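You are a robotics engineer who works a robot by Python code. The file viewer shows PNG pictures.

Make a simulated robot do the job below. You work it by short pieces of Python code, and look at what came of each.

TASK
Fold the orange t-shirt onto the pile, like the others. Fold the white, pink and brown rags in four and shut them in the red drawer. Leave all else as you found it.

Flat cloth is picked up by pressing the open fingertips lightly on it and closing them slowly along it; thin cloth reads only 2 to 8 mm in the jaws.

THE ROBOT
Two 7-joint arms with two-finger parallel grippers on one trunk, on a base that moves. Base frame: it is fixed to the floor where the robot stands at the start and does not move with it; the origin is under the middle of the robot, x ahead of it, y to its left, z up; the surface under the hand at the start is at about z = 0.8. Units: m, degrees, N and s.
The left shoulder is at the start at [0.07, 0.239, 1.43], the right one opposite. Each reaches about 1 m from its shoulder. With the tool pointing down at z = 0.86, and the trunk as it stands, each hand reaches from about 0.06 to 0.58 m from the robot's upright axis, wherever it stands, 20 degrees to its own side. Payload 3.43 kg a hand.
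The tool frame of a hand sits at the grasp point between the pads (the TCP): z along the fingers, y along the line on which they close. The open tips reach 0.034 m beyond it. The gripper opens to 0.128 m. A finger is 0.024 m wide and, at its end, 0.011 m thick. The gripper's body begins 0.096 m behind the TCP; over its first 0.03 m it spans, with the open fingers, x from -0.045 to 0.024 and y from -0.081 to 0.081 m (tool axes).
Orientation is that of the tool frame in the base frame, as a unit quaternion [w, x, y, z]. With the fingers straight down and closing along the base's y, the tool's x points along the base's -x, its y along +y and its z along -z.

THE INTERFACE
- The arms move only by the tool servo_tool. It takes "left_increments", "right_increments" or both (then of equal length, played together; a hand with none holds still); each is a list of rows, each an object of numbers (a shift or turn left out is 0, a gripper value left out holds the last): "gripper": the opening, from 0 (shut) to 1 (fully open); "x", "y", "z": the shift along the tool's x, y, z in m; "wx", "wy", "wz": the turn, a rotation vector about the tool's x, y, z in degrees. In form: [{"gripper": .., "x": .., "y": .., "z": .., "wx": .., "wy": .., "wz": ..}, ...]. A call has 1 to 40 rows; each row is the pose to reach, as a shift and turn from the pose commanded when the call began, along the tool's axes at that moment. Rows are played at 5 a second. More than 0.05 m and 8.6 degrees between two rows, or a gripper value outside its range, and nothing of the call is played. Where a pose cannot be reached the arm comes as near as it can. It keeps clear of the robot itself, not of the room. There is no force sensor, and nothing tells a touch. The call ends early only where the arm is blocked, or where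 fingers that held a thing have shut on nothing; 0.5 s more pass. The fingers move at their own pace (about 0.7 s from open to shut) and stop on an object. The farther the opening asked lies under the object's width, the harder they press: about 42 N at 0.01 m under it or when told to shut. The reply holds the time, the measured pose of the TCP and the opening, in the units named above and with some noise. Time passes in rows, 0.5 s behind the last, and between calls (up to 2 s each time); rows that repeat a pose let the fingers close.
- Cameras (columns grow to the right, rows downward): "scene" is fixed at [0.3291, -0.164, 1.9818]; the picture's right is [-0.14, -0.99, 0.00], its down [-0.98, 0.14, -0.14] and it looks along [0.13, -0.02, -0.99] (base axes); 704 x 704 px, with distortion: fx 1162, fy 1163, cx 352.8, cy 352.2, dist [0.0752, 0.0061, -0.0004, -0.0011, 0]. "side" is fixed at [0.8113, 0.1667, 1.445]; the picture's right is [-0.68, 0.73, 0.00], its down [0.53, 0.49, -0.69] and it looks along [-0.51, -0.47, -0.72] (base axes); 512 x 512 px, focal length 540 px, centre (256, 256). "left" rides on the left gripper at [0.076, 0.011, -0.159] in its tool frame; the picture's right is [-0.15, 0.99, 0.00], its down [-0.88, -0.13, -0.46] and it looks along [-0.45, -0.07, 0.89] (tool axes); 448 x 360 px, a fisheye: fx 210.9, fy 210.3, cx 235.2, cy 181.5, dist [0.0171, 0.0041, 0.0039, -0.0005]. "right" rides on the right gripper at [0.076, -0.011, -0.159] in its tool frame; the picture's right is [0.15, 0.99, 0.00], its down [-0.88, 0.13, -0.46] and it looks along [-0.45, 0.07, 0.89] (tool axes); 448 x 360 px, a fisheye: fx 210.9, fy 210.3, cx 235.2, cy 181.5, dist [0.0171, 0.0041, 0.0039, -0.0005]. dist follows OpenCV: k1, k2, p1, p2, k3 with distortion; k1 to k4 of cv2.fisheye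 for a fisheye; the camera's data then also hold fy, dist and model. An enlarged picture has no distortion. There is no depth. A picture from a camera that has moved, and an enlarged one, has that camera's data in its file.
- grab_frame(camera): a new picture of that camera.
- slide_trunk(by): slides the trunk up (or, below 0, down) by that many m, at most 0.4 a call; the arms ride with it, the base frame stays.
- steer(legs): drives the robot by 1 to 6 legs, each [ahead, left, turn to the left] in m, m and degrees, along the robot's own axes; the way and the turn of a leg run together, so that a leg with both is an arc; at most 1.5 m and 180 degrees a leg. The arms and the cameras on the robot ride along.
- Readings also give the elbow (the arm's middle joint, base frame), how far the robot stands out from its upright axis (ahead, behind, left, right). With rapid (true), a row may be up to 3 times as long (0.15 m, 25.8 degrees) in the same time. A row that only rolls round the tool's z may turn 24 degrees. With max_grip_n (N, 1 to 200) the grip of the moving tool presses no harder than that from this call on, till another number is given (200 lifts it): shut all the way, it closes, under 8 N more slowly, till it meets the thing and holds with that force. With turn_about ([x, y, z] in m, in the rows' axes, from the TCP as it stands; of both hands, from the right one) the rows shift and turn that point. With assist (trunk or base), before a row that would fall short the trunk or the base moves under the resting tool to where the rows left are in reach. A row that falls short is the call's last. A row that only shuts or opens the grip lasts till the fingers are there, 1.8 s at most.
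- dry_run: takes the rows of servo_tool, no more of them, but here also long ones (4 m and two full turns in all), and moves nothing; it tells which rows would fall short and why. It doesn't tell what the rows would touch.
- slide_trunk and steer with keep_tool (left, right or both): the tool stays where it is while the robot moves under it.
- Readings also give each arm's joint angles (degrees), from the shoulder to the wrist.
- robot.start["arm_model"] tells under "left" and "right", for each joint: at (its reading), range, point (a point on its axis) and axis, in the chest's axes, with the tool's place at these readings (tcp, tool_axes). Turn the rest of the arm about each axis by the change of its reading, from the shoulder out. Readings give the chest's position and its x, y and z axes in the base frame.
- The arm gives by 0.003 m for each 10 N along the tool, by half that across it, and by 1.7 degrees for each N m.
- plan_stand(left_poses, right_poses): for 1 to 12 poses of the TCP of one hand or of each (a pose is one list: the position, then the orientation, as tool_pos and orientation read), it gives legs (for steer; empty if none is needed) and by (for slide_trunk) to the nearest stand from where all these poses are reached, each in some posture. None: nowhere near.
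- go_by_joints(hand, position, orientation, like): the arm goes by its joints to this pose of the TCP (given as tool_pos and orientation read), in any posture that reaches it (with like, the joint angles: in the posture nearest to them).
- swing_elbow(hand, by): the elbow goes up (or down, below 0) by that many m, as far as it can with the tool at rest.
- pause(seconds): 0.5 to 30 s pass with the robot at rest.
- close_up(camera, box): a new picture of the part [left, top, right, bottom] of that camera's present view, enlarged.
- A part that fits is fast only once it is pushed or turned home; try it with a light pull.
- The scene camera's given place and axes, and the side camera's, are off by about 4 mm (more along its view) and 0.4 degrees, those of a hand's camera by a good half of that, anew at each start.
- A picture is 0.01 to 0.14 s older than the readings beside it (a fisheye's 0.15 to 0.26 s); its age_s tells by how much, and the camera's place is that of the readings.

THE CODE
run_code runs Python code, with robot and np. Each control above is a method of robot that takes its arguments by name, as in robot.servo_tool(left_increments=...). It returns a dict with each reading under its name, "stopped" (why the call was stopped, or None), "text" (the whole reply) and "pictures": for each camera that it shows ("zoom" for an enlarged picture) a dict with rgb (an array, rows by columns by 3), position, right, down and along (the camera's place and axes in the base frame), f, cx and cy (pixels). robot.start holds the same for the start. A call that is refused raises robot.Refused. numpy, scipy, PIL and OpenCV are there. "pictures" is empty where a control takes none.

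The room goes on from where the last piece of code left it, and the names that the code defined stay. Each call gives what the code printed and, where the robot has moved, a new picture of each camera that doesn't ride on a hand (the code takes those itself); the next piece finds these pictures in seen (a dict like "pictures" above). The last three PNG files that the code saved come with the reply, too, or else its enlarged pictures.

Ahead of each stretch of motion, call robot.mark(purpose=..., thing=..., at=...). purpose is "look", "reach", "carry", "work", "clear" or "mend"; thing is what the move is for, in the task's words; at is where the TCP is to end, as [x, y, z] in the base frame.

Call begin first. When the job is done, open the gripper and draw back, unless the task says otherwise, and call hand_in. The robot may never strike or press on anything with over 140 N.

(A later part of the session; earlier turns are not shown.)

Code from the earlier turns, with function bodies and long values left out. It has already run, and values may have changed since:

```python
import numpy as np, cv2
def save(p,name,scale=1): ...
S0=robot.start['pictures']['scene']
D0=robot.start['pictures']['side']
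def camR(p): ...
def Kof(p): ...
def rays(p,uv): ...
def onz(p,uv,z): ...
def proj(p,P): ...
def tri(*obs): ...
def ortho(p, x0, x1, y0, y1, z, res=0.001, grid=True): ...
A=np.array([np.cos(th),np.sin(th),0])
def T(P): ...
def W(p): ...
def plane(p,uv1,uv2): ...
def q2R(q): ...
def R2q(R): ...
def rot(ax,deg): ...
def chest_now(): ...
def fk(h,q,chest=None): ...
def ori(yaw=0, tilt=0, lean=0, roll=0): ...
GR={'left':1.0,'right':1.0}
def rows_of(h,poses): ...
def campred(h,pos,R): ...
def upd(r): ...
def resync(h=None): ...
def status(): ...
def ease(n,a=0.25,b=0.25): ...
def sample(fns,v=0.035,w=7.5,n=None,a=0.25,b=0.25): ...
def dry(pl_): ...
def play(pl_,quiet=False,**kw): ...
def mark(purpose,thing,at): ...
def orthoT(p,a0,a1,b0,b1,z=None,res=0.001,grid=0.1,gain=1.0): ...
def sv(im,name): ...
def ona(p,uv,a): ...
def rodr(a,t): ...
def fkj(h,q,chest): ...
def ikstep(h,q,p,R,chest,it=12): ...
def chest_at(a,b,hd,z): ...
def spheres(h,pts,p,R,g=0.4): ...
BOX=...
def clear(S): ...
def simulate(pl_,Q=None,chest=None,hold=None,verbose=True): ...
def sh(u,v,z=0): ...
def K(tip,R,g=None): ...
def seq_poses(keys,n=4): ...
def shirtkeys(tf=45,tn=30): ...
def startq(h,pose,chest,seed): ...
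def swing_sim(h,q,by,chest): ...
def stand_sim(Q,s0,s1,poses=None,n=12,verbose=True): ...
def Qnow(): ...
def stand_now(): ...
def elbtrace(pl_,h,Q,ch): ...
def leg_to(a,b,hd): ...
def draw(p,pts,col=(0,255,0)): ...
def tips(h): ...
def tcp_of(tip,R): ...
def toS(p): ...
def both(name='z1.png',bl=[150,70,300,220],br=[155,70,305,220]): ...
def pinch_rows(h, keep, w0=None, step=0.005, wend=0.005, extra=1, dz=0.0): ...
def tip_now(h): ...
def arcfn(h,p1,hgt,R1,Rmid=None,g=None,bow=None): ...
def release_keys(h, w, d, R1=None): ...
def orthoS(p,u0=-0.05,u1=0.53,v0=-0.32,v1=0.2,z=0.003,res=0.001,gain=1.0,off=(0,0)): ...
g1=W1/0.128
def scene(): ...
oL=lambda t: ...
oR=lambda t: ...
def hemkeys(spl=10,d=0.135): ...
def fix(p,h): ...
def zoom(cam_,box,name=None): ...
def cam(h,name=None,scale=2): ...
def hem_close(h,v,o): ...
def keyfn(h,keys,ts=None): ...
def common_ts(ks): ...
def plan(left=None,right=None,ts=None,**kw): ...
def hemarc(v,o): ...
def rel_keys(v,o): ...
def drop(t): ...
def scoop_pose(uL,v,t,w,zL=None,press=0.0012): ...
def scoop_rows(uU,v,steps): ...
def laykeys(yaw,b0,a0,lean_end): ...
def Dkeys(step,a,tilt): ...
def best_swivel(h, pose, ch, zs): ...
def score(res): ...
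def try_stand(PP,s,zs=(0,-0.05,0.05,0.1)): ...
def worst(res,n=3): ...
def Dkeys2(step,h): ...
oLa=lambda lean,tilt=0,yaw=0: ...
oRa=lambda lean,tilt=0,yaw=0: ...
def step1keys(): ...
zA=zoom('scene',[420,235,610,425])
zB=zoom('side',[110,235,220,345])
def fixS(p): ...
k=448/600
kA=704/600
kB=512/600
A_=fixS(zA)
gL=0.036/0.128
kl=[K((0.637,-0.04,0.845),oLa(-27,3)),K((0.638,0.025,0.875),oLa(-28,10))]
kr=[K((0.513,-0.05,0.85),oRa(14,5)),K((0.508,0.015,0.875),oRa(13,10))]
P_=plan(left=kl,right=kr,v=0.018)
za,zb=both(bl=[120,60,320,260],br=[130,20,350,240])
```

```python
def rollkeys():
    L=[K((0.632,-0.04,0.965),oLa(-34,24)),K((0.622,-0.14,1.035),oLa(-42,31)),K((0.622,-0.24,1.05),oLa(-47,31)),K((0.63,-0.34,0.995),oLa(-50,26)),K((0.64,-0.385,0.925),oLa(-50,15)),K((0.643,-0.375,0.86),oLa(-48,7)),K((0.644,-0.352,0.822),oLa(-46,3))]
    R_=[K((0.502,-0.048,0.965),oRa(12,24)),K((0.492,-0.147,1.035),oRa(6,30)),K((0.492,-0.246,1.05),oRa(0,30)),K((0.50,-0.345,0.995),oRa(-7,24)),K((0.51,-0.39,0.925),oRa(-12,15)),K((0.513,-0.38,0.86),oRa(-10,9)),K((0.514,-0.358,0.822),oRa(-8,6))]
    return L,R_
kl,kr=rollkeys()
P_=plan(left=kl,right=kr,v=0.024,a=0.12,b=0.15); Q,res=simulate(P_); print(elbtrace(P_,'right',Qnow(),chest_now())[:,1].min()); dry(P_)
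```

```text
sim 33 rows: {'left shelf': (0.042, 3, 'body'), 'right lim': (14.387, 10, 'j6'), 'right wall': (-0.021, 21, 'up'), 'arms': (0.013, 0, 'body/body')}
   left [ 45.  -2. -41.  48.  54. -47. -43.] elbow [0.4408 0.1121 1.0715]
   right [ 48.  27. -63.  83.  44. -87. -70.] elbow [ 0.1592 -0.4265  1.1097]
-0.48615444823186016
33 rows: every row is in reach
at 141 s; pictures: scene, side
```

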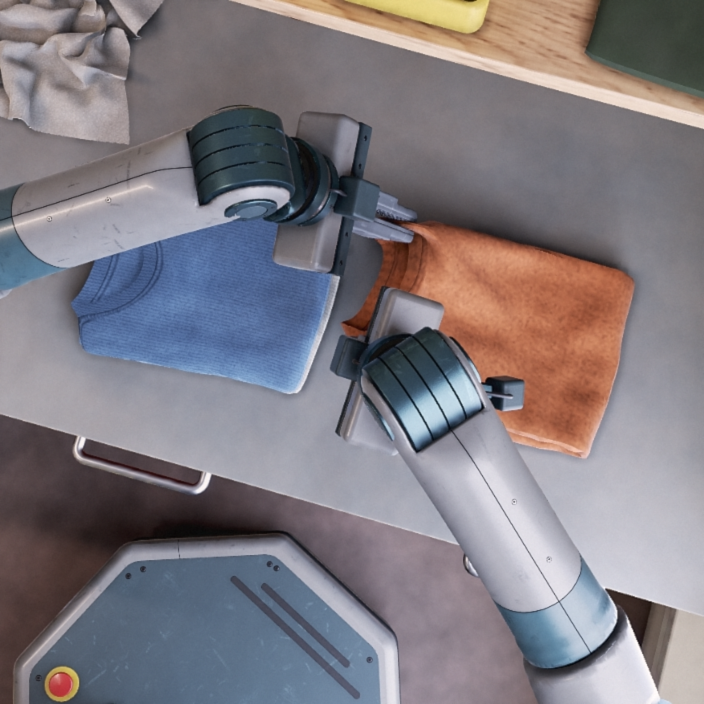

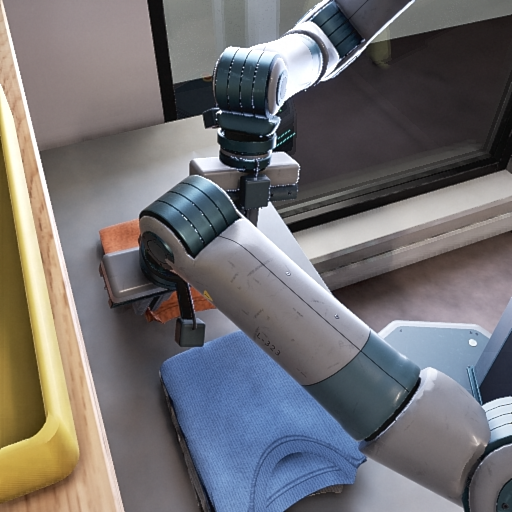

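```python
X,e=tri((S0,(99,654)),(D0,(481,494))); Xt=T(X); print(Xt,e)
r_=T(rays(D0,[(199,85)])[0]); o=T(D0['position'])
for i in(0,2):
    t=(Xt[i]-o[i])/r_[i]; m=o+r_*t; print(m,'glass b',(m[1]+Xt[1])/2)
# sill edges
n1,d1=plane(S0,(677,612),(655,704)); n2,d2=plane(D0,(310,262),(512,198))
for a in(0.3,0.0): print('sill front top',T(np.linalg.solve(np.array([n1,n2,A]),[d1,d2,a])))
```

```text
[0.08   0.2756 0.2921] [0.0021566940087193874, 0.002156694008719525]
[ 0.08   -1.5499  0.2977] glass b -0.6371403718324727
[ 0.0772 -1.5597  0.2921] glass b -0.6420359249791922
sill front top [ 0.3    -0.5149  0.2155]
sill front top [ 0.     -0.5116  0.2202]
at 141 s; pictures: none, as the robot has not moved
```

```python
BOX['wall']=([0.43,-1,0],[2,-0.525,2.5]); BOX['glass']=([-2,-1,0],[0.43,-0.60,2.5])
Q,res=simulate(P_)
mark('mend','orange t-shirt',T(P_['left'][-1][0]))
r=play(P_)
za,zb=both(bl=[100,0,380,280],br=[100,0,380,280])
```

```text
sim 33 rows: {'left shelf': (0.042, 3, 'body'), 'right lim': (14.387, 10, 'j6'), 'arms': (0.013, 0, 'body/body')}
   left [ 45.  -2. -41.  48.  54. -47. -43.] elbow [0.4408 0.1121 1.0715]
   right [ 48.  27. -63.  83.  44. -87. -70.] elbow [ 0.1592 -0.4265  1.1097]
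t 147.9 stopped None robot [0.0017 0.0997] -26.8 chest z 1.3597
  left tcp [ 0.6412 -0.3384  0.8535] cmd [ 0.6422 -0.3352  0.8535] rerr 0.3 w 0.007 elb [0.4358 0.1106 1.069 ] [43.8, -2.1, -40.9, 49.4, 53.2, -47.0, -42.6]
  right tcp [ 0.51   -0.3645  0.857 ] cmd [ 0.5104 -0.3624  0.8568] rerr 0.3 w 0.0022 elb [ 0.157  -0.4293  1.108 ] [48.3, 26.6, -62.9, 84.0, 43.3, -87.6, -68.8]
at 149 s; pictures: scene, side, z1.png
```

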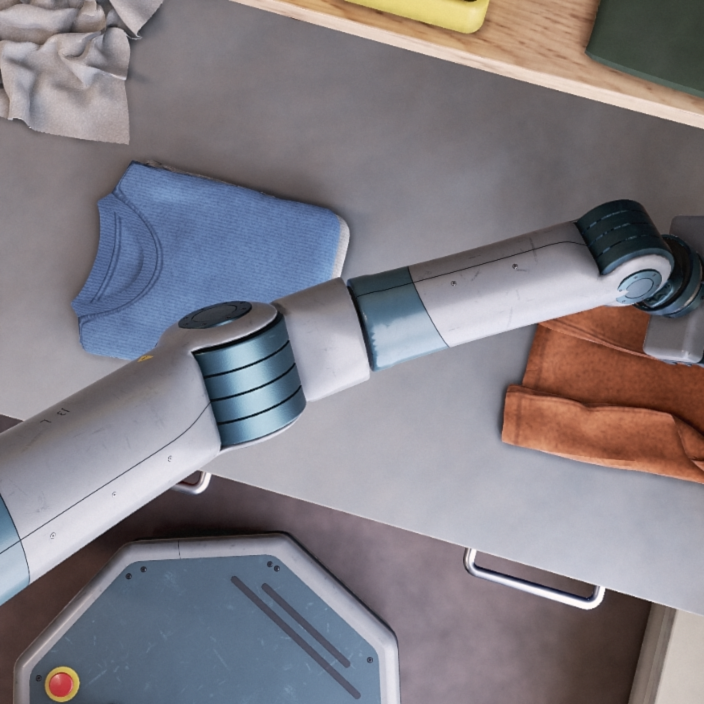

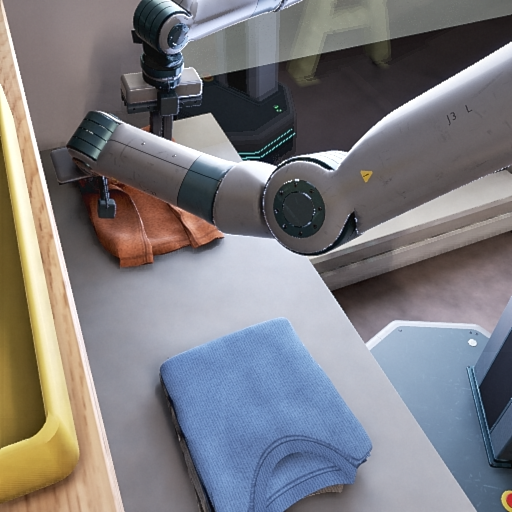

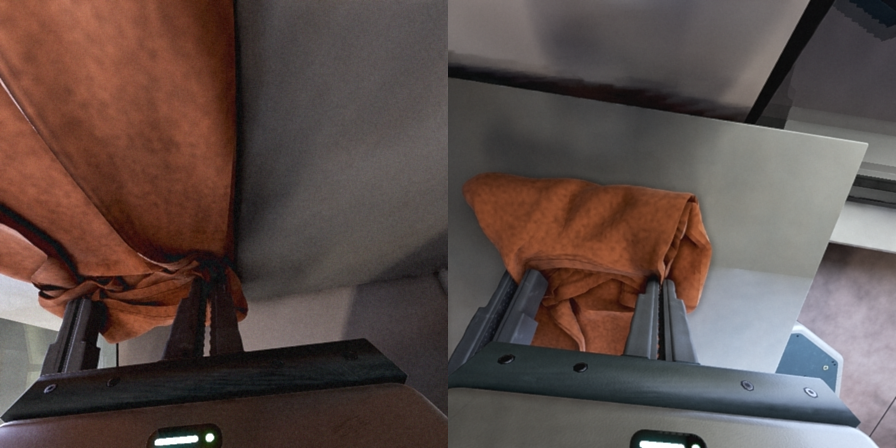

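```python
z1=zoom('right',[150,90,290,230]); z2=zoom('left',[110,110,270,270]); z3=zoom('scene',[490,290,704,504]); z4=zoom('side',[85,150,235,300])
R6=lambda z:cv2.resize(np.clip(z['rgb']*1.25,0,255).astype(np.uint8),(600,600))
sv(np.vstack([np.hstack([R6(z1),R6(z2)]),np.hstack([R6(z3),R6(z4)])]),'z1.png')
pl_=cam('left'); pr_=cam('right')
sv(np.hstack([orthoT(fixS(scene()),0.38,0.78,-0.55,-0.05,z=0.808,grid=0.05),orthoT(pr_,0.38,0.78,-0.55,-0.05,z=0.815,grid=0.05),orthoT(pl_,0.38,0.78,-0.55,-0.05,z=0.808,grid=0.05,gain=1.3)]),'o1.png')
```

```text
at 151 s; pictures: z1.png, o1.png
```

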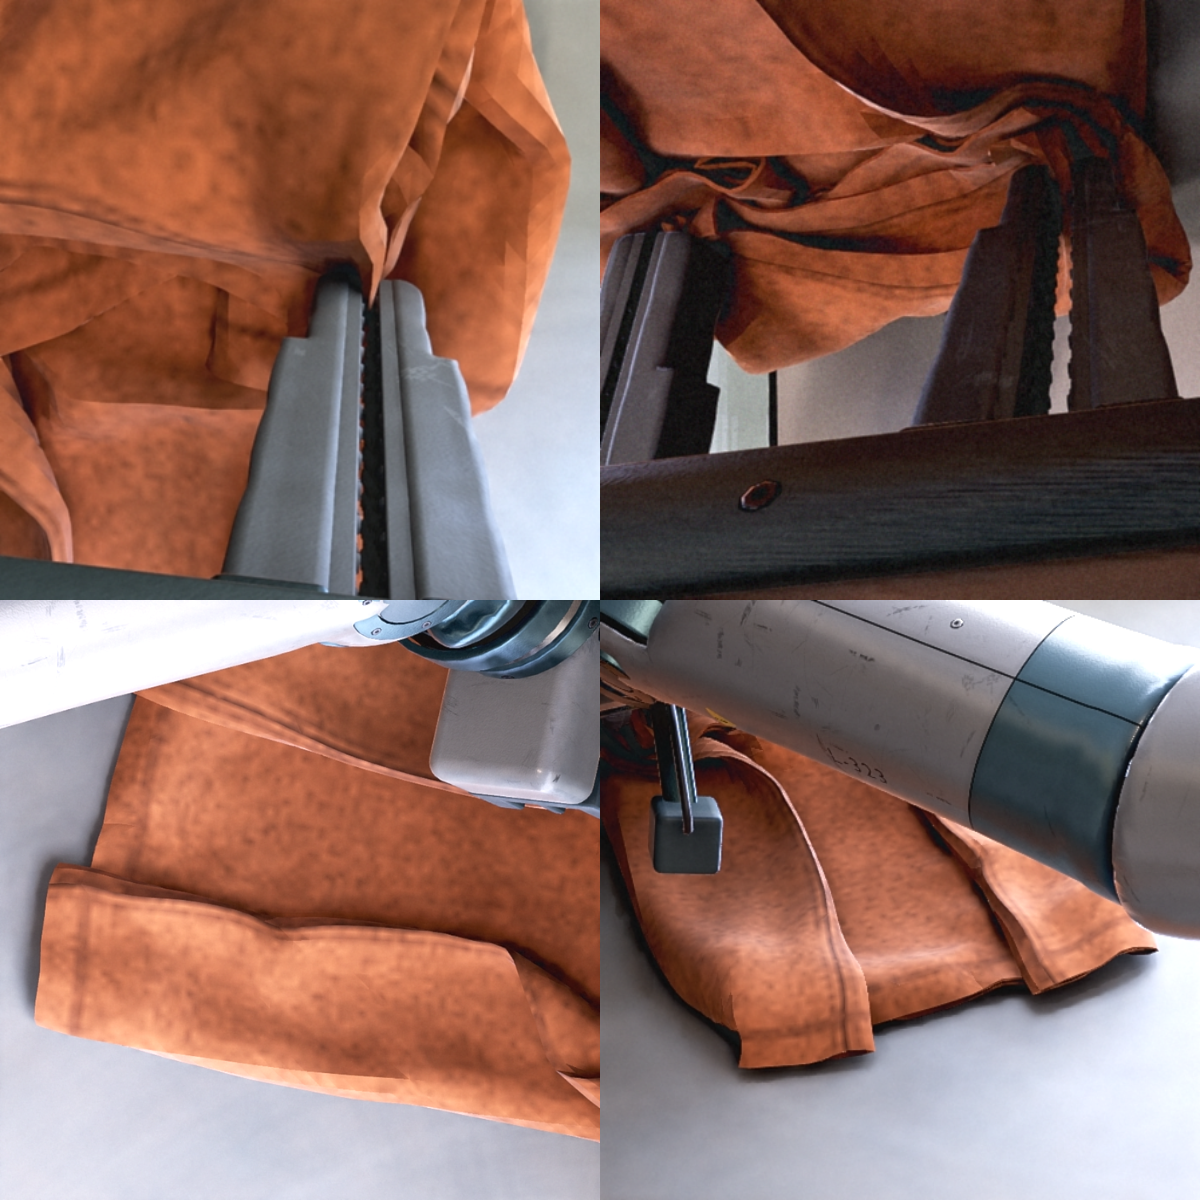

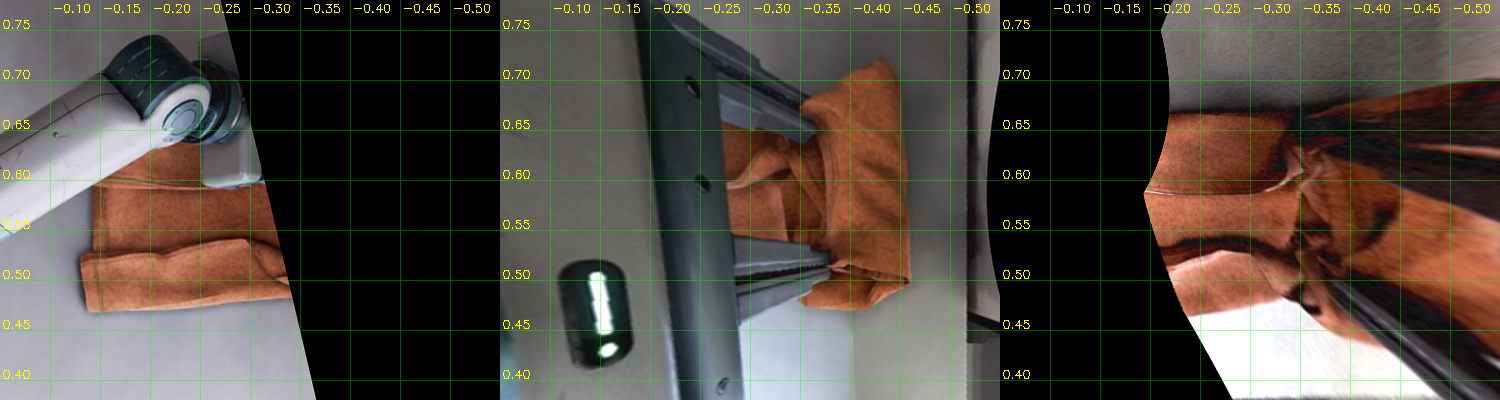

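```python
tl=tip_now('left'); tr=tip_now('right')
kl=[K(tl+[0,0.002,0.003],oLa(-46,3),0.03/0.128),K(tl+[0,0.03,0.055],oLa(-42,3),0.03/0.128),K((0.645,-0.13,0.87),oLa(-26,3),g1)]
kr=[K(tr+[0,0.0,0.004],oRa(-8,6),0.026/0.128),K(tr+[0,0.005,0.06],oRa(-3,5),0.026/0.128),K((0.488,-0.15,0.87),oRa(14,4),g1)]
P_=plan(left=kl,right=kr,ts=[0.2,0.48,1],n=16,a=0.1); Q,res=simulate(P_)
mark('mend','orange t-shirt',T(P_['left'][-1][0]))
r=play(P_)
pl_=cam('left'); pr_=cam('right')
sv(np.hstack([orthoT(fixS(scene()),0.38,0.78,-0.55,-0.05,z=0.808,grid=0.05),orthoT(pr_,0.38,0.78,-0.55,-0.05,z=0.808,grid=0.05),orthoT(pl_,0.38,0.78,-0.55,-0.05,z=0.808,grid=0.05,gain=1.3)]),'o1.png')
za,zb=both(bl=[130,60,330,260],br=[130,0,350,220])
```

```text
sim 16 rows: {'left shelf': (0.017, 14, 'wrist'), 'arms': (0.02, 0, 'body/body')}
   left [ 40.  21. -43.  88.  48. -79. -22.] elbow [0.4812 0.2787 1.0594]
   right [ 43.  18. -58.  97.  56. -94. -54.] elbow [ 0.1786 -0.3716  1.0696]
t 154.8 stopped None robot [0.0017 0.0997] -26.7 chest z 1.3595
  left tcp [ 0.6425 -0.1269  0.9058] cmd [ 0.6432 -0.125   0.9053] rerr 0.3 w 0.0296 elb [0.4782 0.2754 1.058 ] [39.3, 20.5, -43.0, 88.2, 47.8, -79.5, -21.9]
  right tcp [ 0.4851 -0.1486  0.9057] cmd [ 0.4856 -0.1475  0.9056] rerr 0.2 w 0.0318 elb [ 0.177  -0.3689  1.066 ] [42.9, 17.6, -57.3, 97.7, 55.4, -94.4, -54.1]
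at 155 s; pictures: scene, side, o1.png, z1.png
```

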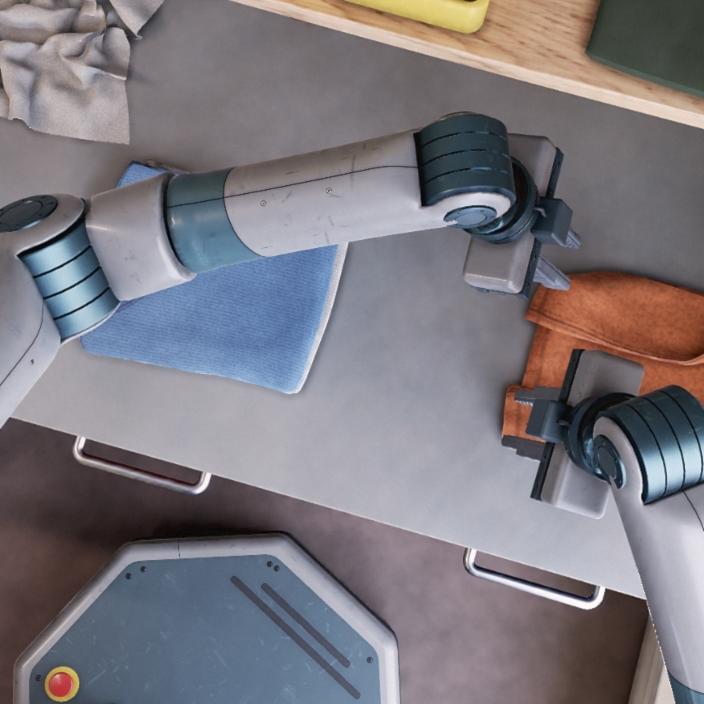

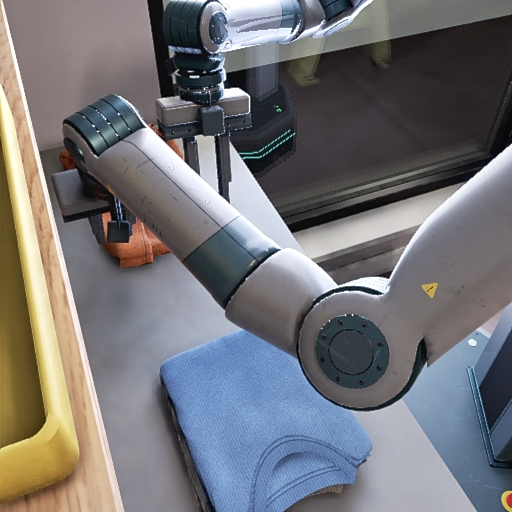

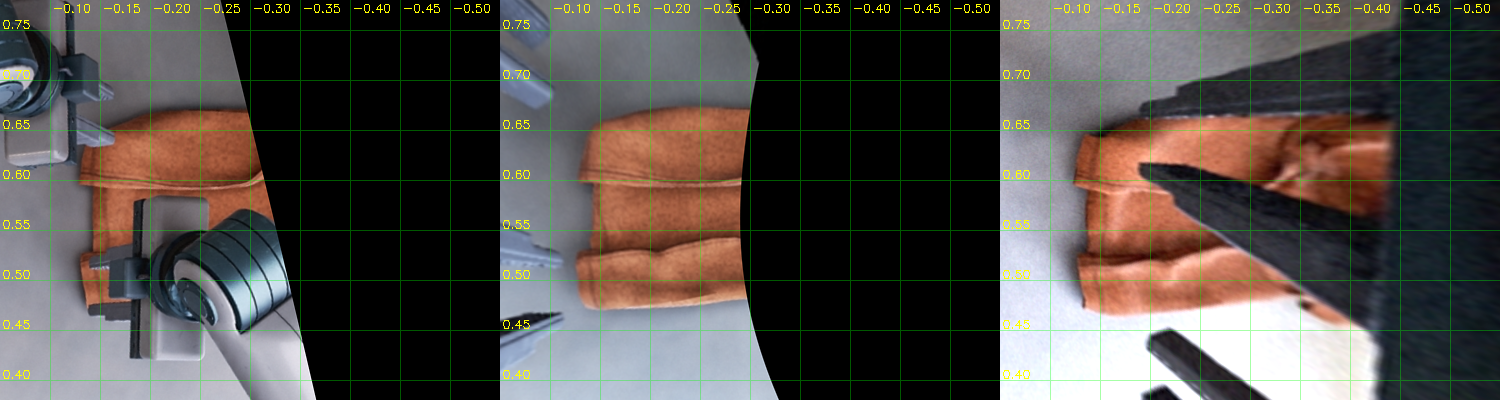

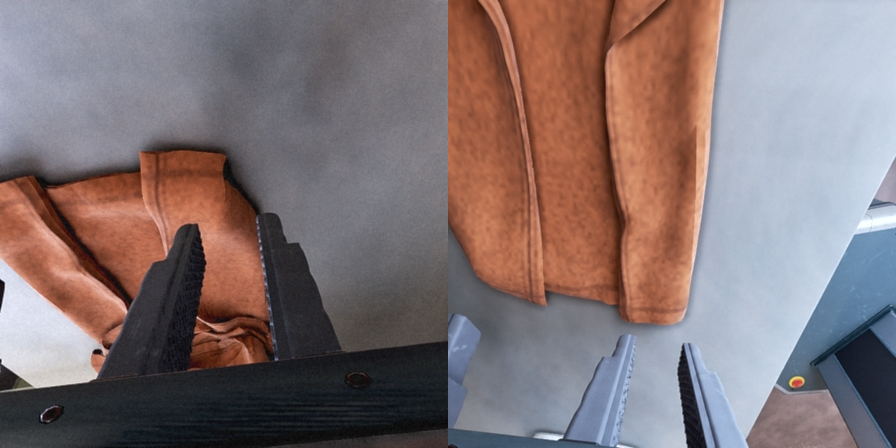

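```python
kl=[K((0.644,-0.143,0.825),oLa(-26,2),g1),K((0.644,-0.147,0.8005),oLa(-26,0),g1)]
kr=[K((0.482,-0.161,0.825),oRa(14,4),g1),K((0.482,-0.163,0.8012),oRa(14,4),g1)]
P_=plan(left=kl,right=kr,ts=[0.6,1],v=0.018,a=0.2,b=0.45); Q,res=simulate(P_)
mark('mend','orange t-shirt',T(P_['left'][-1][0]))
r=play(P_)
za,zb=both('z0.png')
r=play(dict(left=pinch_rows('left',[-1,0,0],extra=0),right=pinch_rows('right',[1,0,0],extra=0)))
za,zb=both(); print(tip_now('left'),tip_now('right'))
```

```text
sim 6 rows: {'left shelf': (0.022, 0, 'wrist'), 'arms': (0.029, 0, 'body/body')}
   left [ 38.  17. -44.  75.  49. -72. -30.] elbow [0.4675 0.2526 1.047 ]
   right [ 39.  19. -59.  91.  53. -87. -60.] elbow [ 0.1552 -0.3641  1.0488]
t 156.5 stopped None robot [0.0017 0.0997] -26.8 chest z 1.3597
  left tcp [ 0.6432 -0.1443  0.8394] cmd [ 0.644  -0.142   0.8359] rerr 0.2 w 0.0296 elb [0.4651 0.2508 1.047 ] [38.3, 16.6, -44.3, 75.8, 49.0, -72.2, -29.2]
  right tcp [ 0.479  -0.1604  0.8388] cmd [ 0.4796 -0.1605  0.8368] rerr 0.2 w 0.0318 elb [ 0.1553 -0.3643  1.048 ] [39.1, 18.4, -59.2, 91.5, 52.4, -86.8, -59.7]
t 158.2 stopped None robot [0.0017 0.0997] -26.8 chest z 1.3595
  left tcp [ 0.6308 -0.1444  0.8394] cmd [ 0.631  -0.142   0.8359] rerr 0.5 w 0.0022 elb [0.46  0.255 1.042] [37.2, 16.9, -44.5, 78.4, 48.1, -72.6, -27.6]
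  right tcp [ 0.4919 -0.1611  0.8397] cmd [ 0.4926 -0.1608  0.8377] rerr 0.4 w 0.0033 elb [ 0.1654 -0.3598  1.052 ] [40.2, 17.3, -59.1, 89.2, 52.7, -86.5, -60.6]
[ 0.631  -0.147   0.8005] [ 0.495  -0.1632  0.8021]
at 158 s; pictures: scene, side, z0.png, z1.png
```

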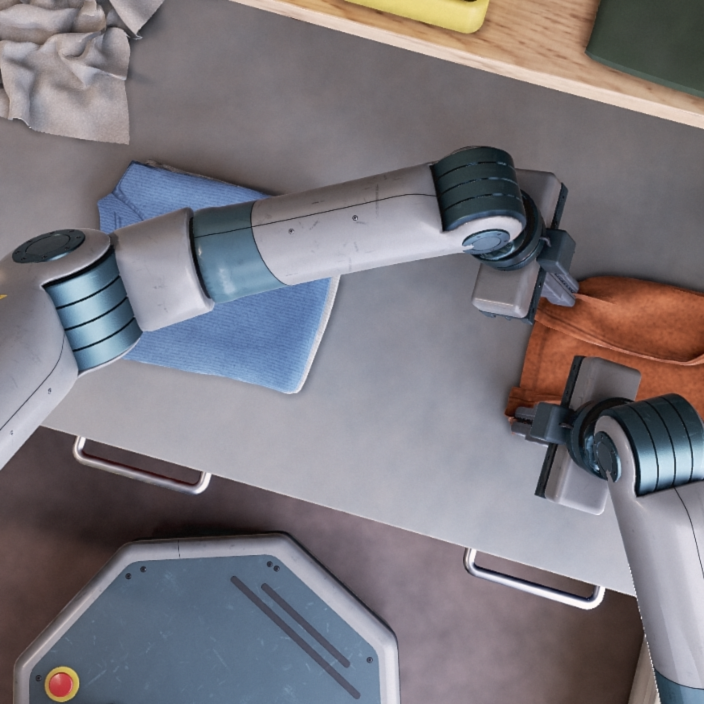

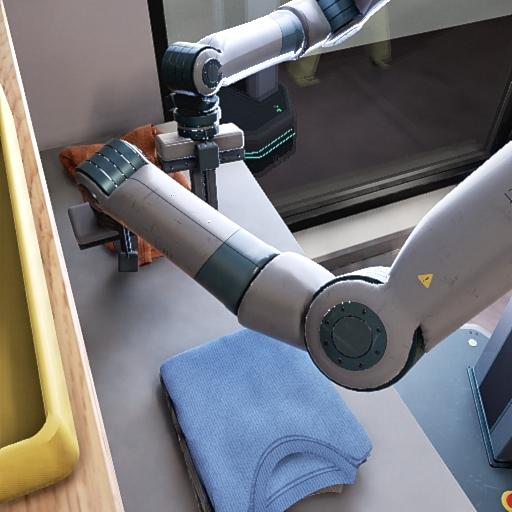

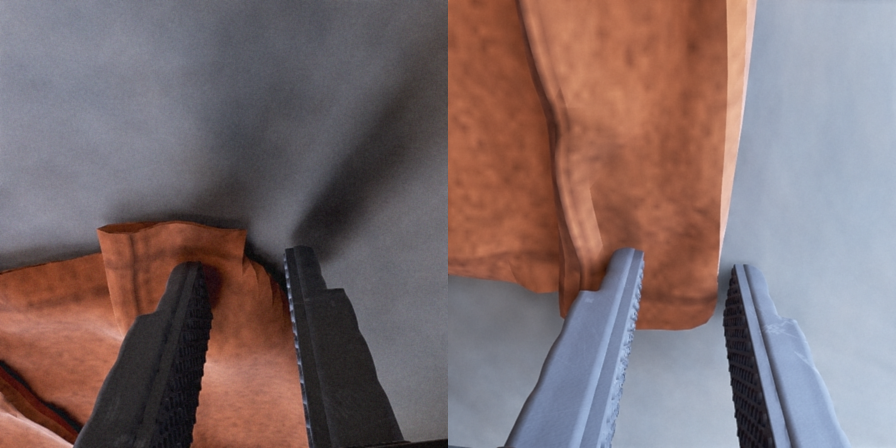

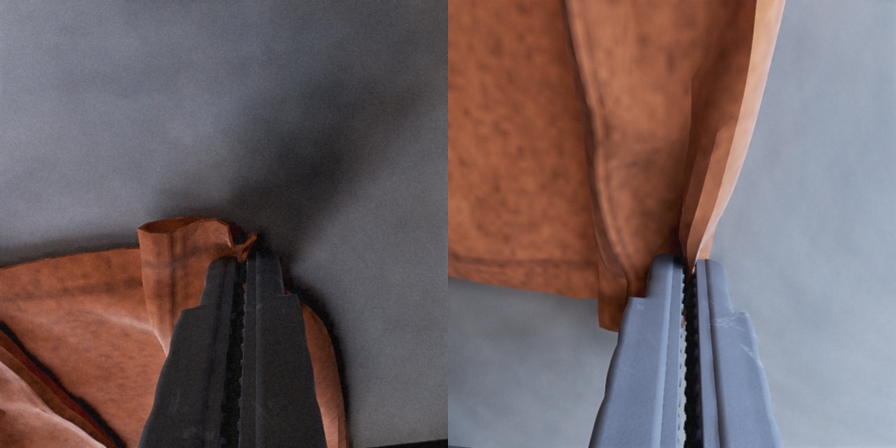

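```python
def pullkeys():
    L=[K((0.628,-0.115,0.84),oLa(-25,9)),K((0.618,0.0,0.93),oLa(-18,19)),K((0.61,0.15,0.965),oLa(-8,21)),K((0.606,0.245,0.92),oLa(-3,16)),K((0.605,0.268,0.868),oLa(-2,9))]
    R_=[K((0.492,-0.131,0.84),oRa(15,9)),K((0.482,-0.016,0.93),oRa(23,15)),K((0.474,0.134,0.965),oRa(33,15)),K((0.47,0.229,0.92),oRa(37,10)),K((0.469,0.252,0.868),oRa(37,5))]
    return L,R_
kl,kr=pullkeys()
P_=plan(left=kl,right=kr,v=0.022,a=0.15,b=0.25); Q,res=simulate(P_); dry(P_); print(elbtrace(P_,'left',Qnow(),chest_now())[::3])
```

```text
sim 30 rows: {'left lim': (12.575, 19, 'j4'), 'right lim': (11.036, 29, 'j2'), 'arms': (0.017, 4, 'body/body')}
   left [ 17.  63. -36. 119.  51. -84. -21.] elbow [0.4165 0.5813 1.1617]
   right [ 30. -12. -66.  87.  45. -78. -41.] elbow [ 0.2076 -0.134   1.0101]
30 rows: every row is in reach
[[0.4615 0.2598 1.0421]
 [0.4575 0.2942 1.0374]
 [0.4626 0.3295 1.0447]
 [0.4685 0.3656 1.0573]
 [0.4707 0.405  1.0726]
 [0.469  0.4516 1.0947]
 [0.4595 0.5006 1.1202]
 [0.4377 0.5538 1.1505]
 [0.4216 0.5809 1.1677]
 [0.4169 0.5826 1.1642]]
at 158 s; pictures: scene, side
```

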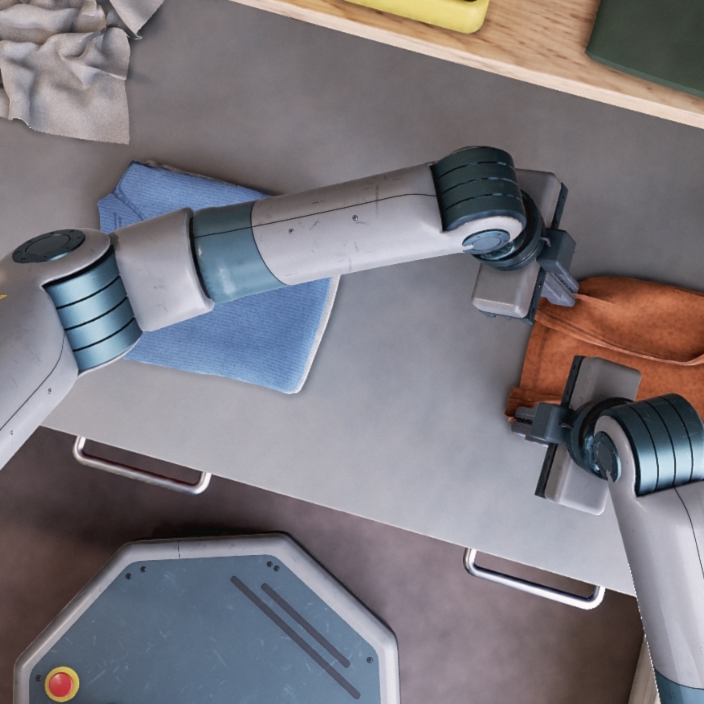

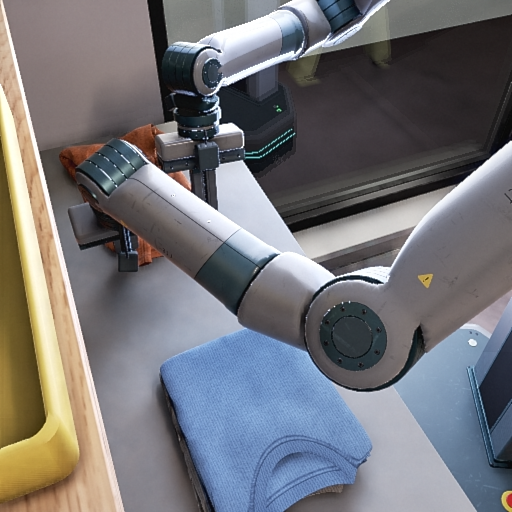

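```python
mark('carry','orange t-shirt',T(P_['left'][-1][0]))
r=play(P_)
za,zb=both(bl=[100,20,380,300],br=[100,0,380,280])
```

```text
t 165.3 stopped None robot [0.0017 0.0997] -26.8 chest z 1.3595
  left tcp [0.5994 0.2659 0.901 ] cmd [0.5997 0.2669 0.9016] rerr 0.3 w 0.0022 elb [0.4157 0.5792 1.163 ] [16.7, 62.9, -37.3, 120.1, 50.3, -83.2, -19.3]
  right tcp [0.4661 0.2413 0.9013] cmd [0.466  0.2404 0.9017] rerr 0.2 w 0.0033 elb [ 0.2163 -0.1432  1.017 ] [32.4, -11.7, -69.4, 86.9, 46.6, -75.3, -37.9]
at 167 s; pictures: scene, side, z1.png
```

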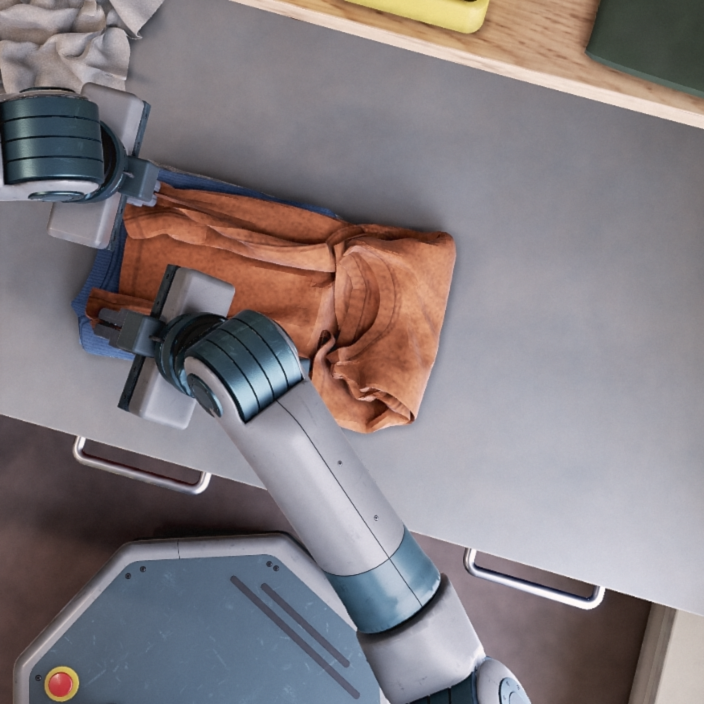

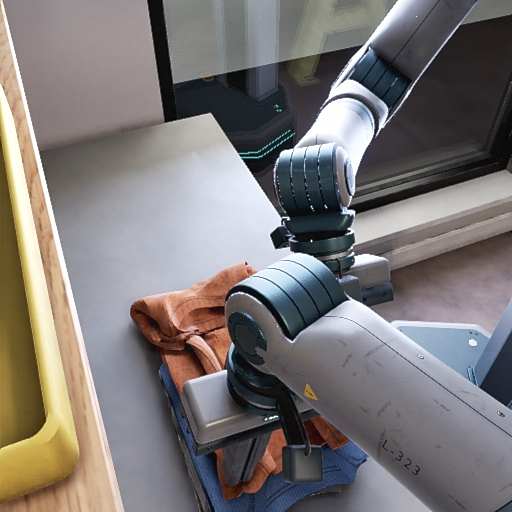

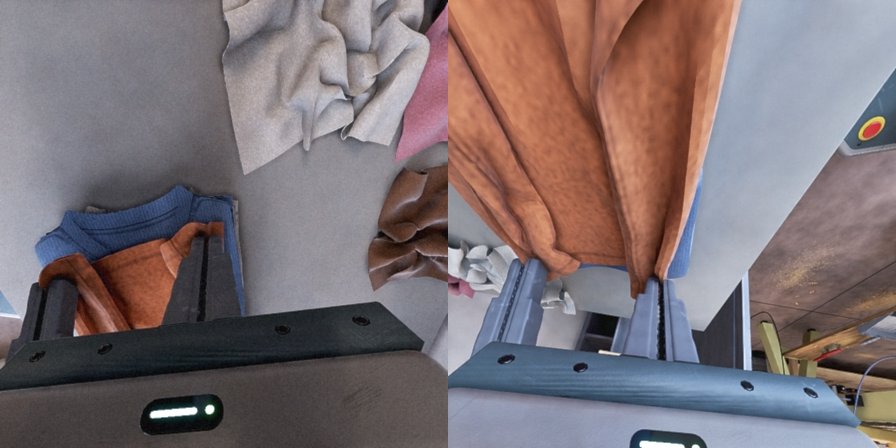

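```python
zA=fixS(zoom('scene',[60,100,480,520])); sv(orthoT(zA,0.38,0.72,-0.12,0.36,z=0.845,res=0.0005,grid=0.05),'o1.png')
zA2=fixS(zoom('scene',[270,205,510,445],'z1.png')); zB=zoom('side',[120,245,270,395],'z2.png')
```

```text
at 167 s; pictures: o1.png, z1.png, z2.png
```

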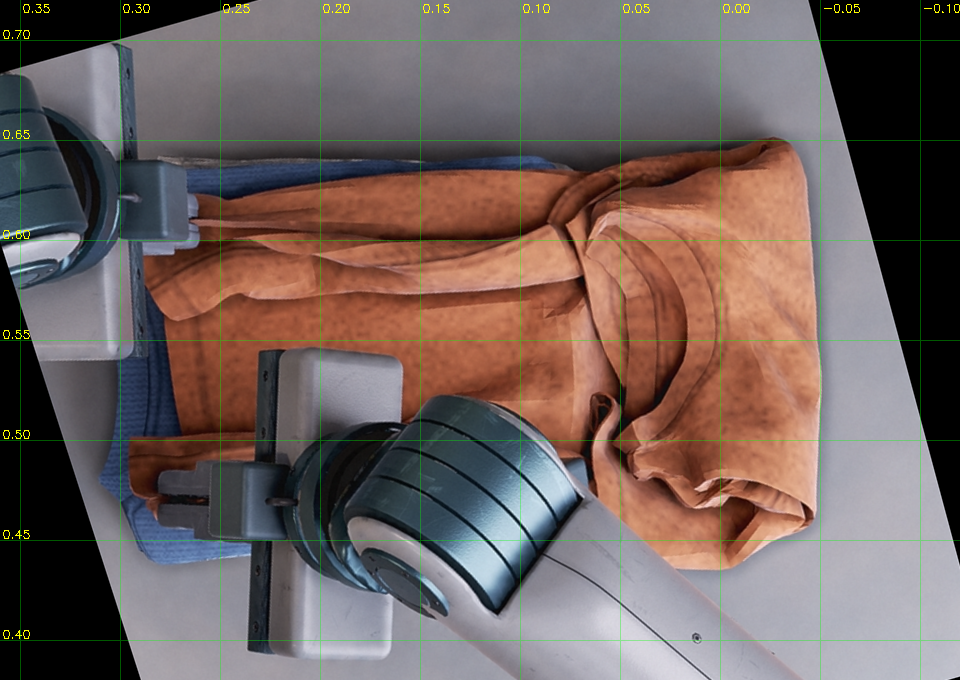

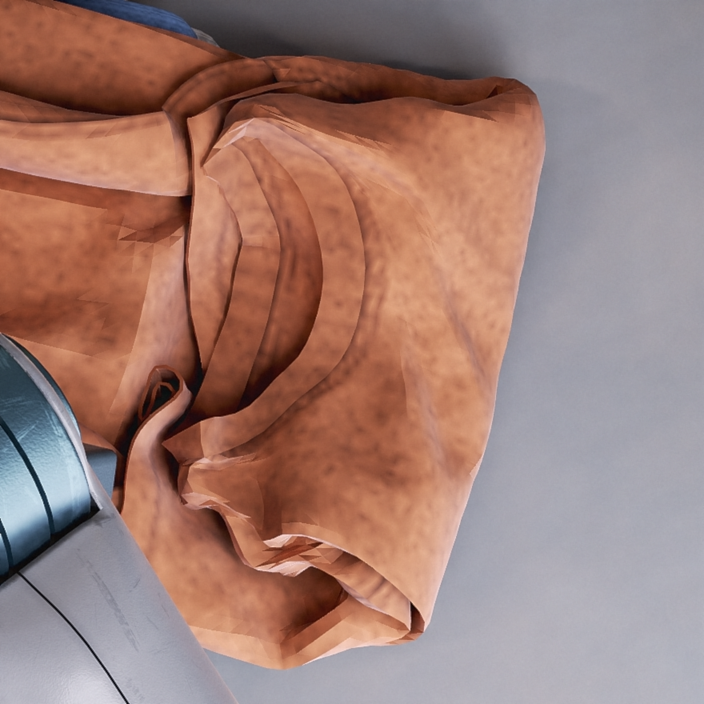

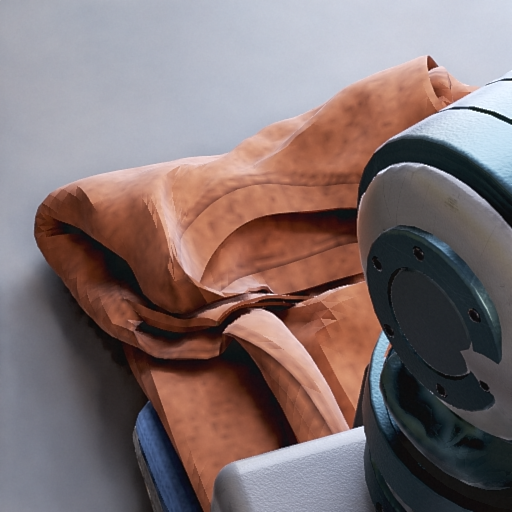

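```python
g3=0.03/0.128
kl=[K((0.606,0.274,0.855),oLa(-2,5),0),K((0.620,0.274,0.8545),oLa(-2,4),g3),K((0.655,0.274,0.853),oLa(-3,6),g3),K((0.645,0.25,0.895),oLa(-8,15),g3),K((0.605,0.17,0.915),oLa(-15,15),0.02/0.128)]
kr=[K((0.468,0.258,0.855),oRa(37,2),0),K((0.454,0.258,0.8545),oRa(37,0),g3),K((0.419,0.258,0.853),oRa(37,0),g3),K((0.425,0.23,0.895),oRa(34,3),g3),K((0.46,0.10,0.925),oRa(22,8),0.036/0.128)]
def nogrip_creep(P):
    # no opening changes under 3 mm while nearly shut
    for h,ps in P.items():
        last=GR[h]
        for i,(p,R,g) in enumerate(ps):
            if g is not None and max(g,last)*0.128<0.016 and abs(g-last)*0.128<0.006: ps[i]=(p,R,last)
            else: last=g
    return P
P_=nogrip_creep(plan(left=kl,right=kr,ts=[0.14,0.3,0.55,0.72,1],n=19,a=0.08,b=0.12)); Q,res=simulate(P_)
mark('clear','orange t-shirt',T(P_['left'][-1][0]))
r=play(P_)
za,zb=both(bl=[100,0,380,280],br=[100,0,380,280])
```

```text
sim 19 rows: {'left shelf': (0.018, 9, 'wrist'), 'right lim': (10.832, 3, 'j2'), 'arms': (0.02, 0, 'body/body')}
   left [ 20.  56. -35. 126.  47. -82. -12.] elbow [0.4292 0.5484 1.1285]
   right [ 41.  -0. -67. 106.  48. -94. -30.] elbow [ 0.2328 -0.242   1.0457]
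t 171.7 stopped None robot [0.0017 0.0997] -26.7 chest z 1.359
  left tcp [0.5959 0.1672 0.9492] cmd [0.5962 0.1679 0.9496] rerr 0.2 w 0.02 elb [0.4249 0.5439 1.128 ] [19.3, 56.0, -34.4, 126.8, 46.5, -82.5, -12.0]
  right tcp [0.4549 0.0971 0.9607] cmd [0.4553 0.0976 0.9603] rerr 0.2 w 0.0363 elb [ 0.245  -0.2563  1.06  ] [44.2, 0.4, -70.8, 106.1, 49.7, -91.3, -26.6]
at 172 s; pictures: scene, side, z1.png
```

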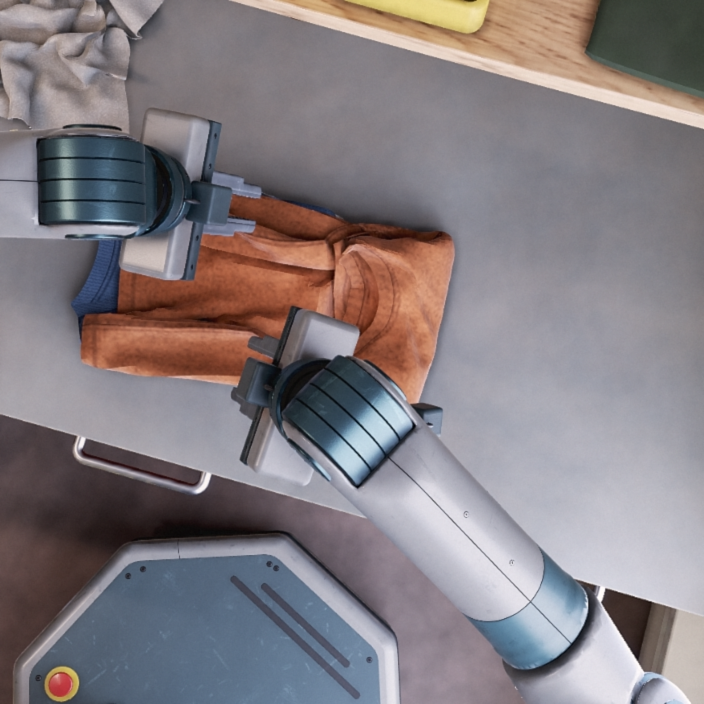

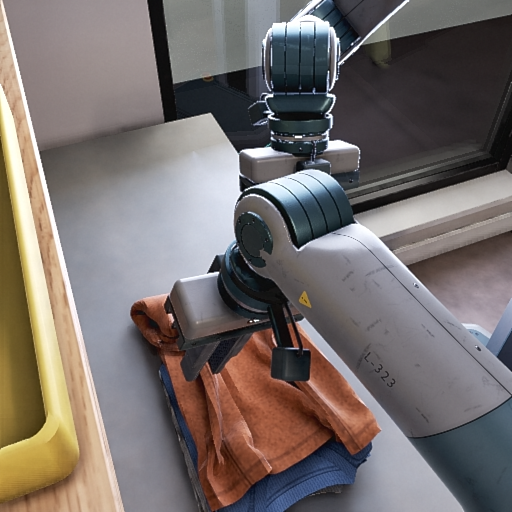

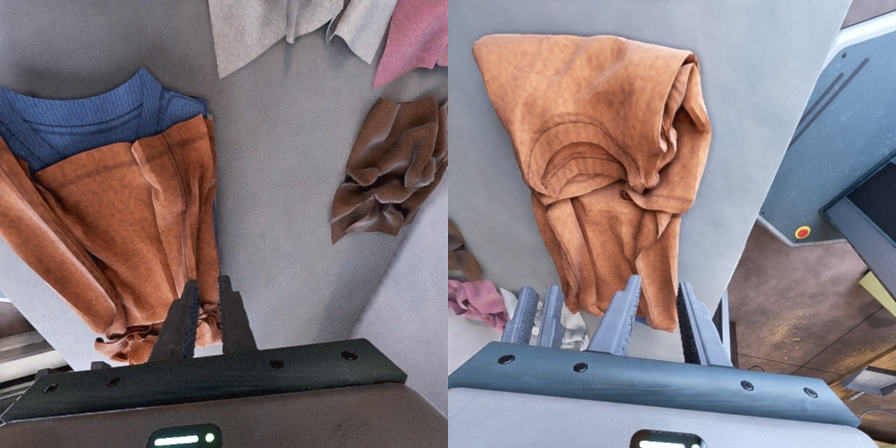

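```python
z1=zoom('right',[105,15,265,175]); z2=zoom('left',[150,130,270,250]); z3=fixS(zoom('scene',[270,205,490,425])); z4=zoom('side',[170,330,400,512])
R6=lambda z,g=1.1:cv2.resize(np.clip(z['rgb']*g,0,255).astype(np.uint8),(650,650))
sv(np.vstack([np.hstack([R6(z1),R6(z2,1.4)]),np.hstack([R6(z3),R6(z4)])]),'z1.png')
sv(orthoT(fixS(scene()),0.38,0.72,-0.12,0.36,z=0.848,res=0.0005,grid=0.05),'o1.png')
```

```text
at 172 s; pictures: z1.png, o1.png
```

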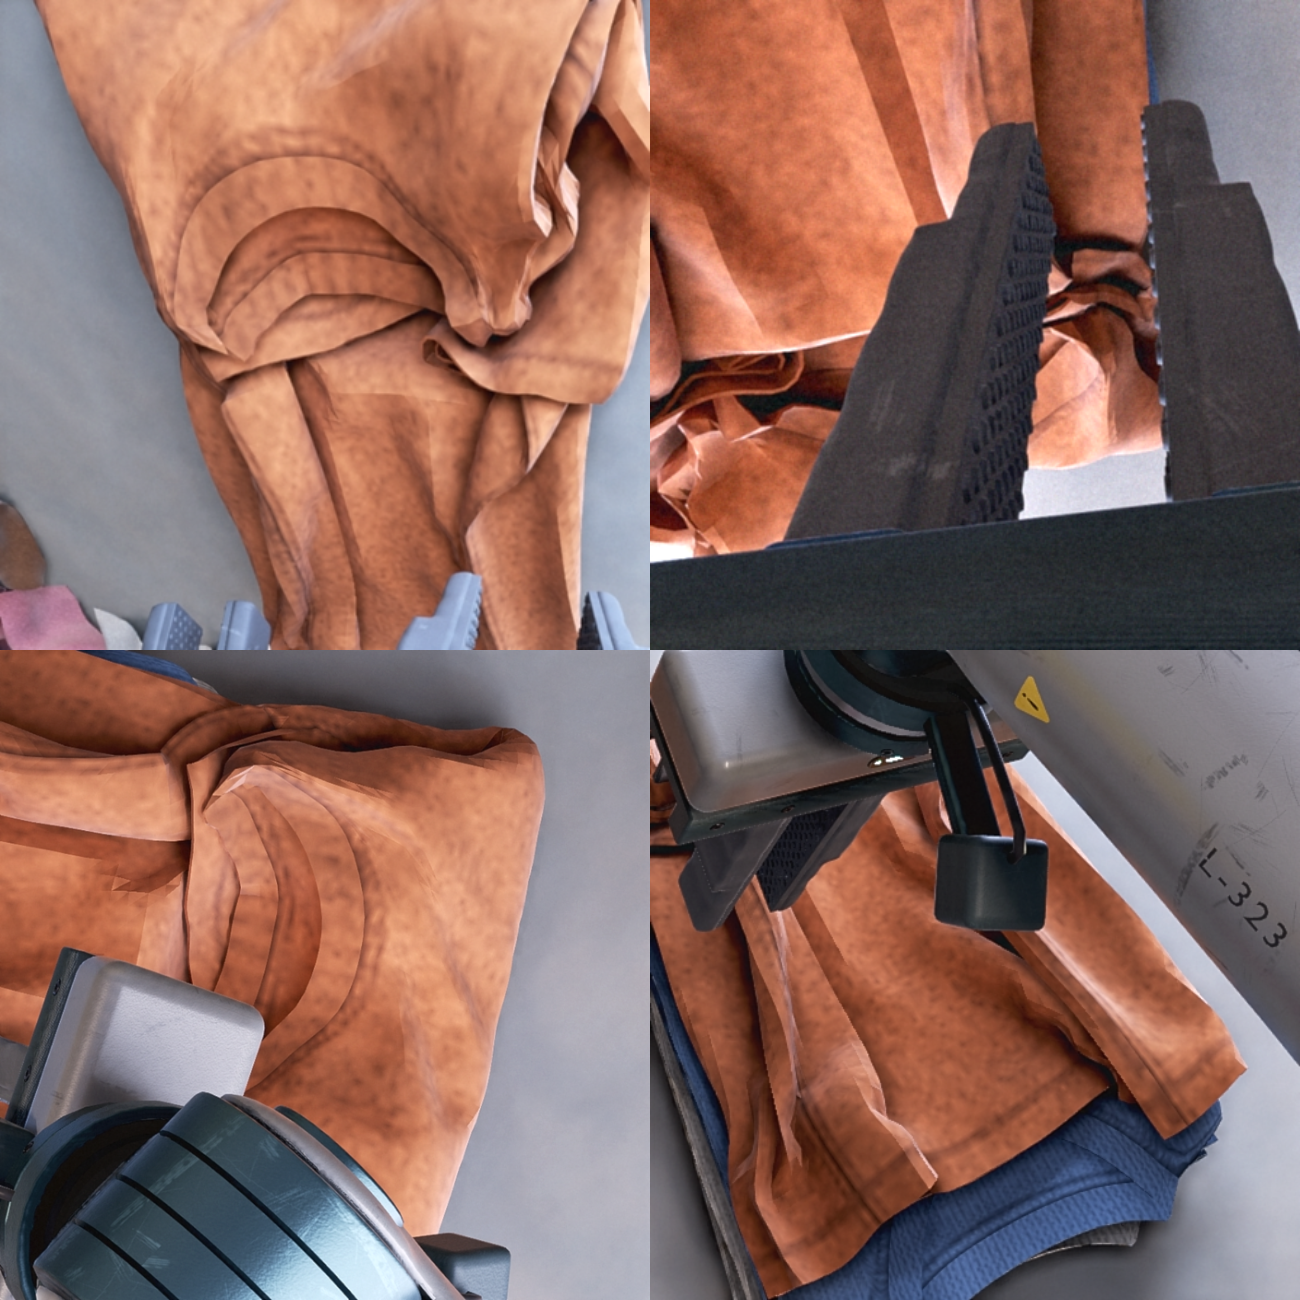

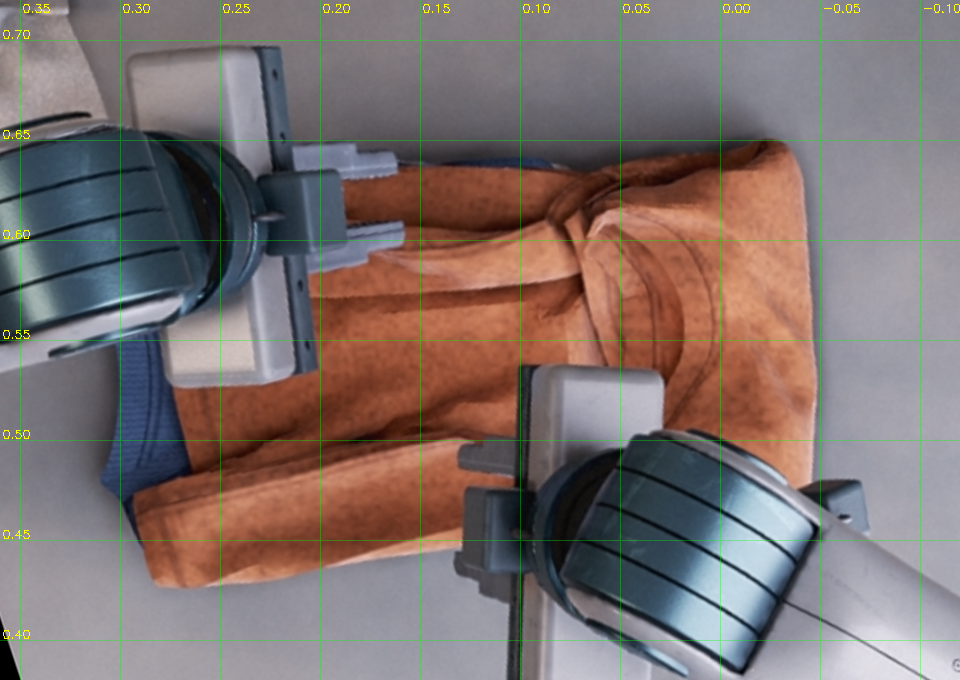

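```python
k=448/650; kA=704/650
pts=dict(farcollar=((z1,(240*k,360*k)),(z3,(205*kA,165*kA))),farsh=((z1,(183*k,330*k)),(z3,(250*kA,117*kA))),neck=((z1,(310*k,207*k)),(z3,(320*kA,290*kA))),fold_far=((z3,(535*kA,85*kA)),(zb,(474-448,40))))
for n,o in pts.items():
    X,e=tri(*o); print(n,T(X),np.round(e,4))
# near side from the earlier, unblocked scene close-up
for n,o in dict(nearcollar=((z1,(470*k,347*k)),(zA2,(165,443))),nearsh=((z1,(527*k,320*k)),(zA2,(185,495))),nearsh2=((z1,(540*k,232*k)),(zA2,(262,542))),lobe=((z1,(578*k,200*k)),(zA2,(295,575))),flapZ=((z1,(428*k,345*k)),(zA2,(160,370))),fold_near=((zb,(692-448,53)),(zA2,(425,630)))).items():
    X,e=tri(*o); print(n,T(X),np.round(e,4))
X,e=tri((zA2,(205,180)),(zB,(225,305))); print('farcollar side',T(X),e)
X,e=tri((zA2,(250,122)),(zB,(178,262))); print('farsh side',T(X),e)
```

```text
farcollar [0.59   0.0645 0.8693] [0.0013 0.0013]
farsh [0.6084 0.055  0.8724] [0.0005 0.0005]
neck [0.5641 0.018  0.8429] [0.0004 0.0004]
fold_far [ 0.6577 -0.0356  0.82  ] [0.0025 0.0025]
nearcollar [0.5    0.0517 0.8553] [0.0029 0.0029]
nearsh [0.4836 0.0422 0.8434] [0.0001 0.0001]
nearsh2 [0.4759 0.0119 0.8612] [0.0024 0.0024]
lobe [ 0.4647 -0.0011  0.8806] [0.0004 0.0004]
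flapZ [0.5253 0.0618 0.8326] [0.0018 0.0018]
fold_near [ 0.4792 -0.0525  0.6699] [0.0016 0.0016]
farcollar side [0.591  0.0626 0.8574] [0.004877465068774372, 0.004877465068774396]
farsh side [0.6067 0.0529 0.8816] [0.0024841210009622873, 0.0024841210009622044]
at 172 s; pictures: none, as the robot has not moved
```

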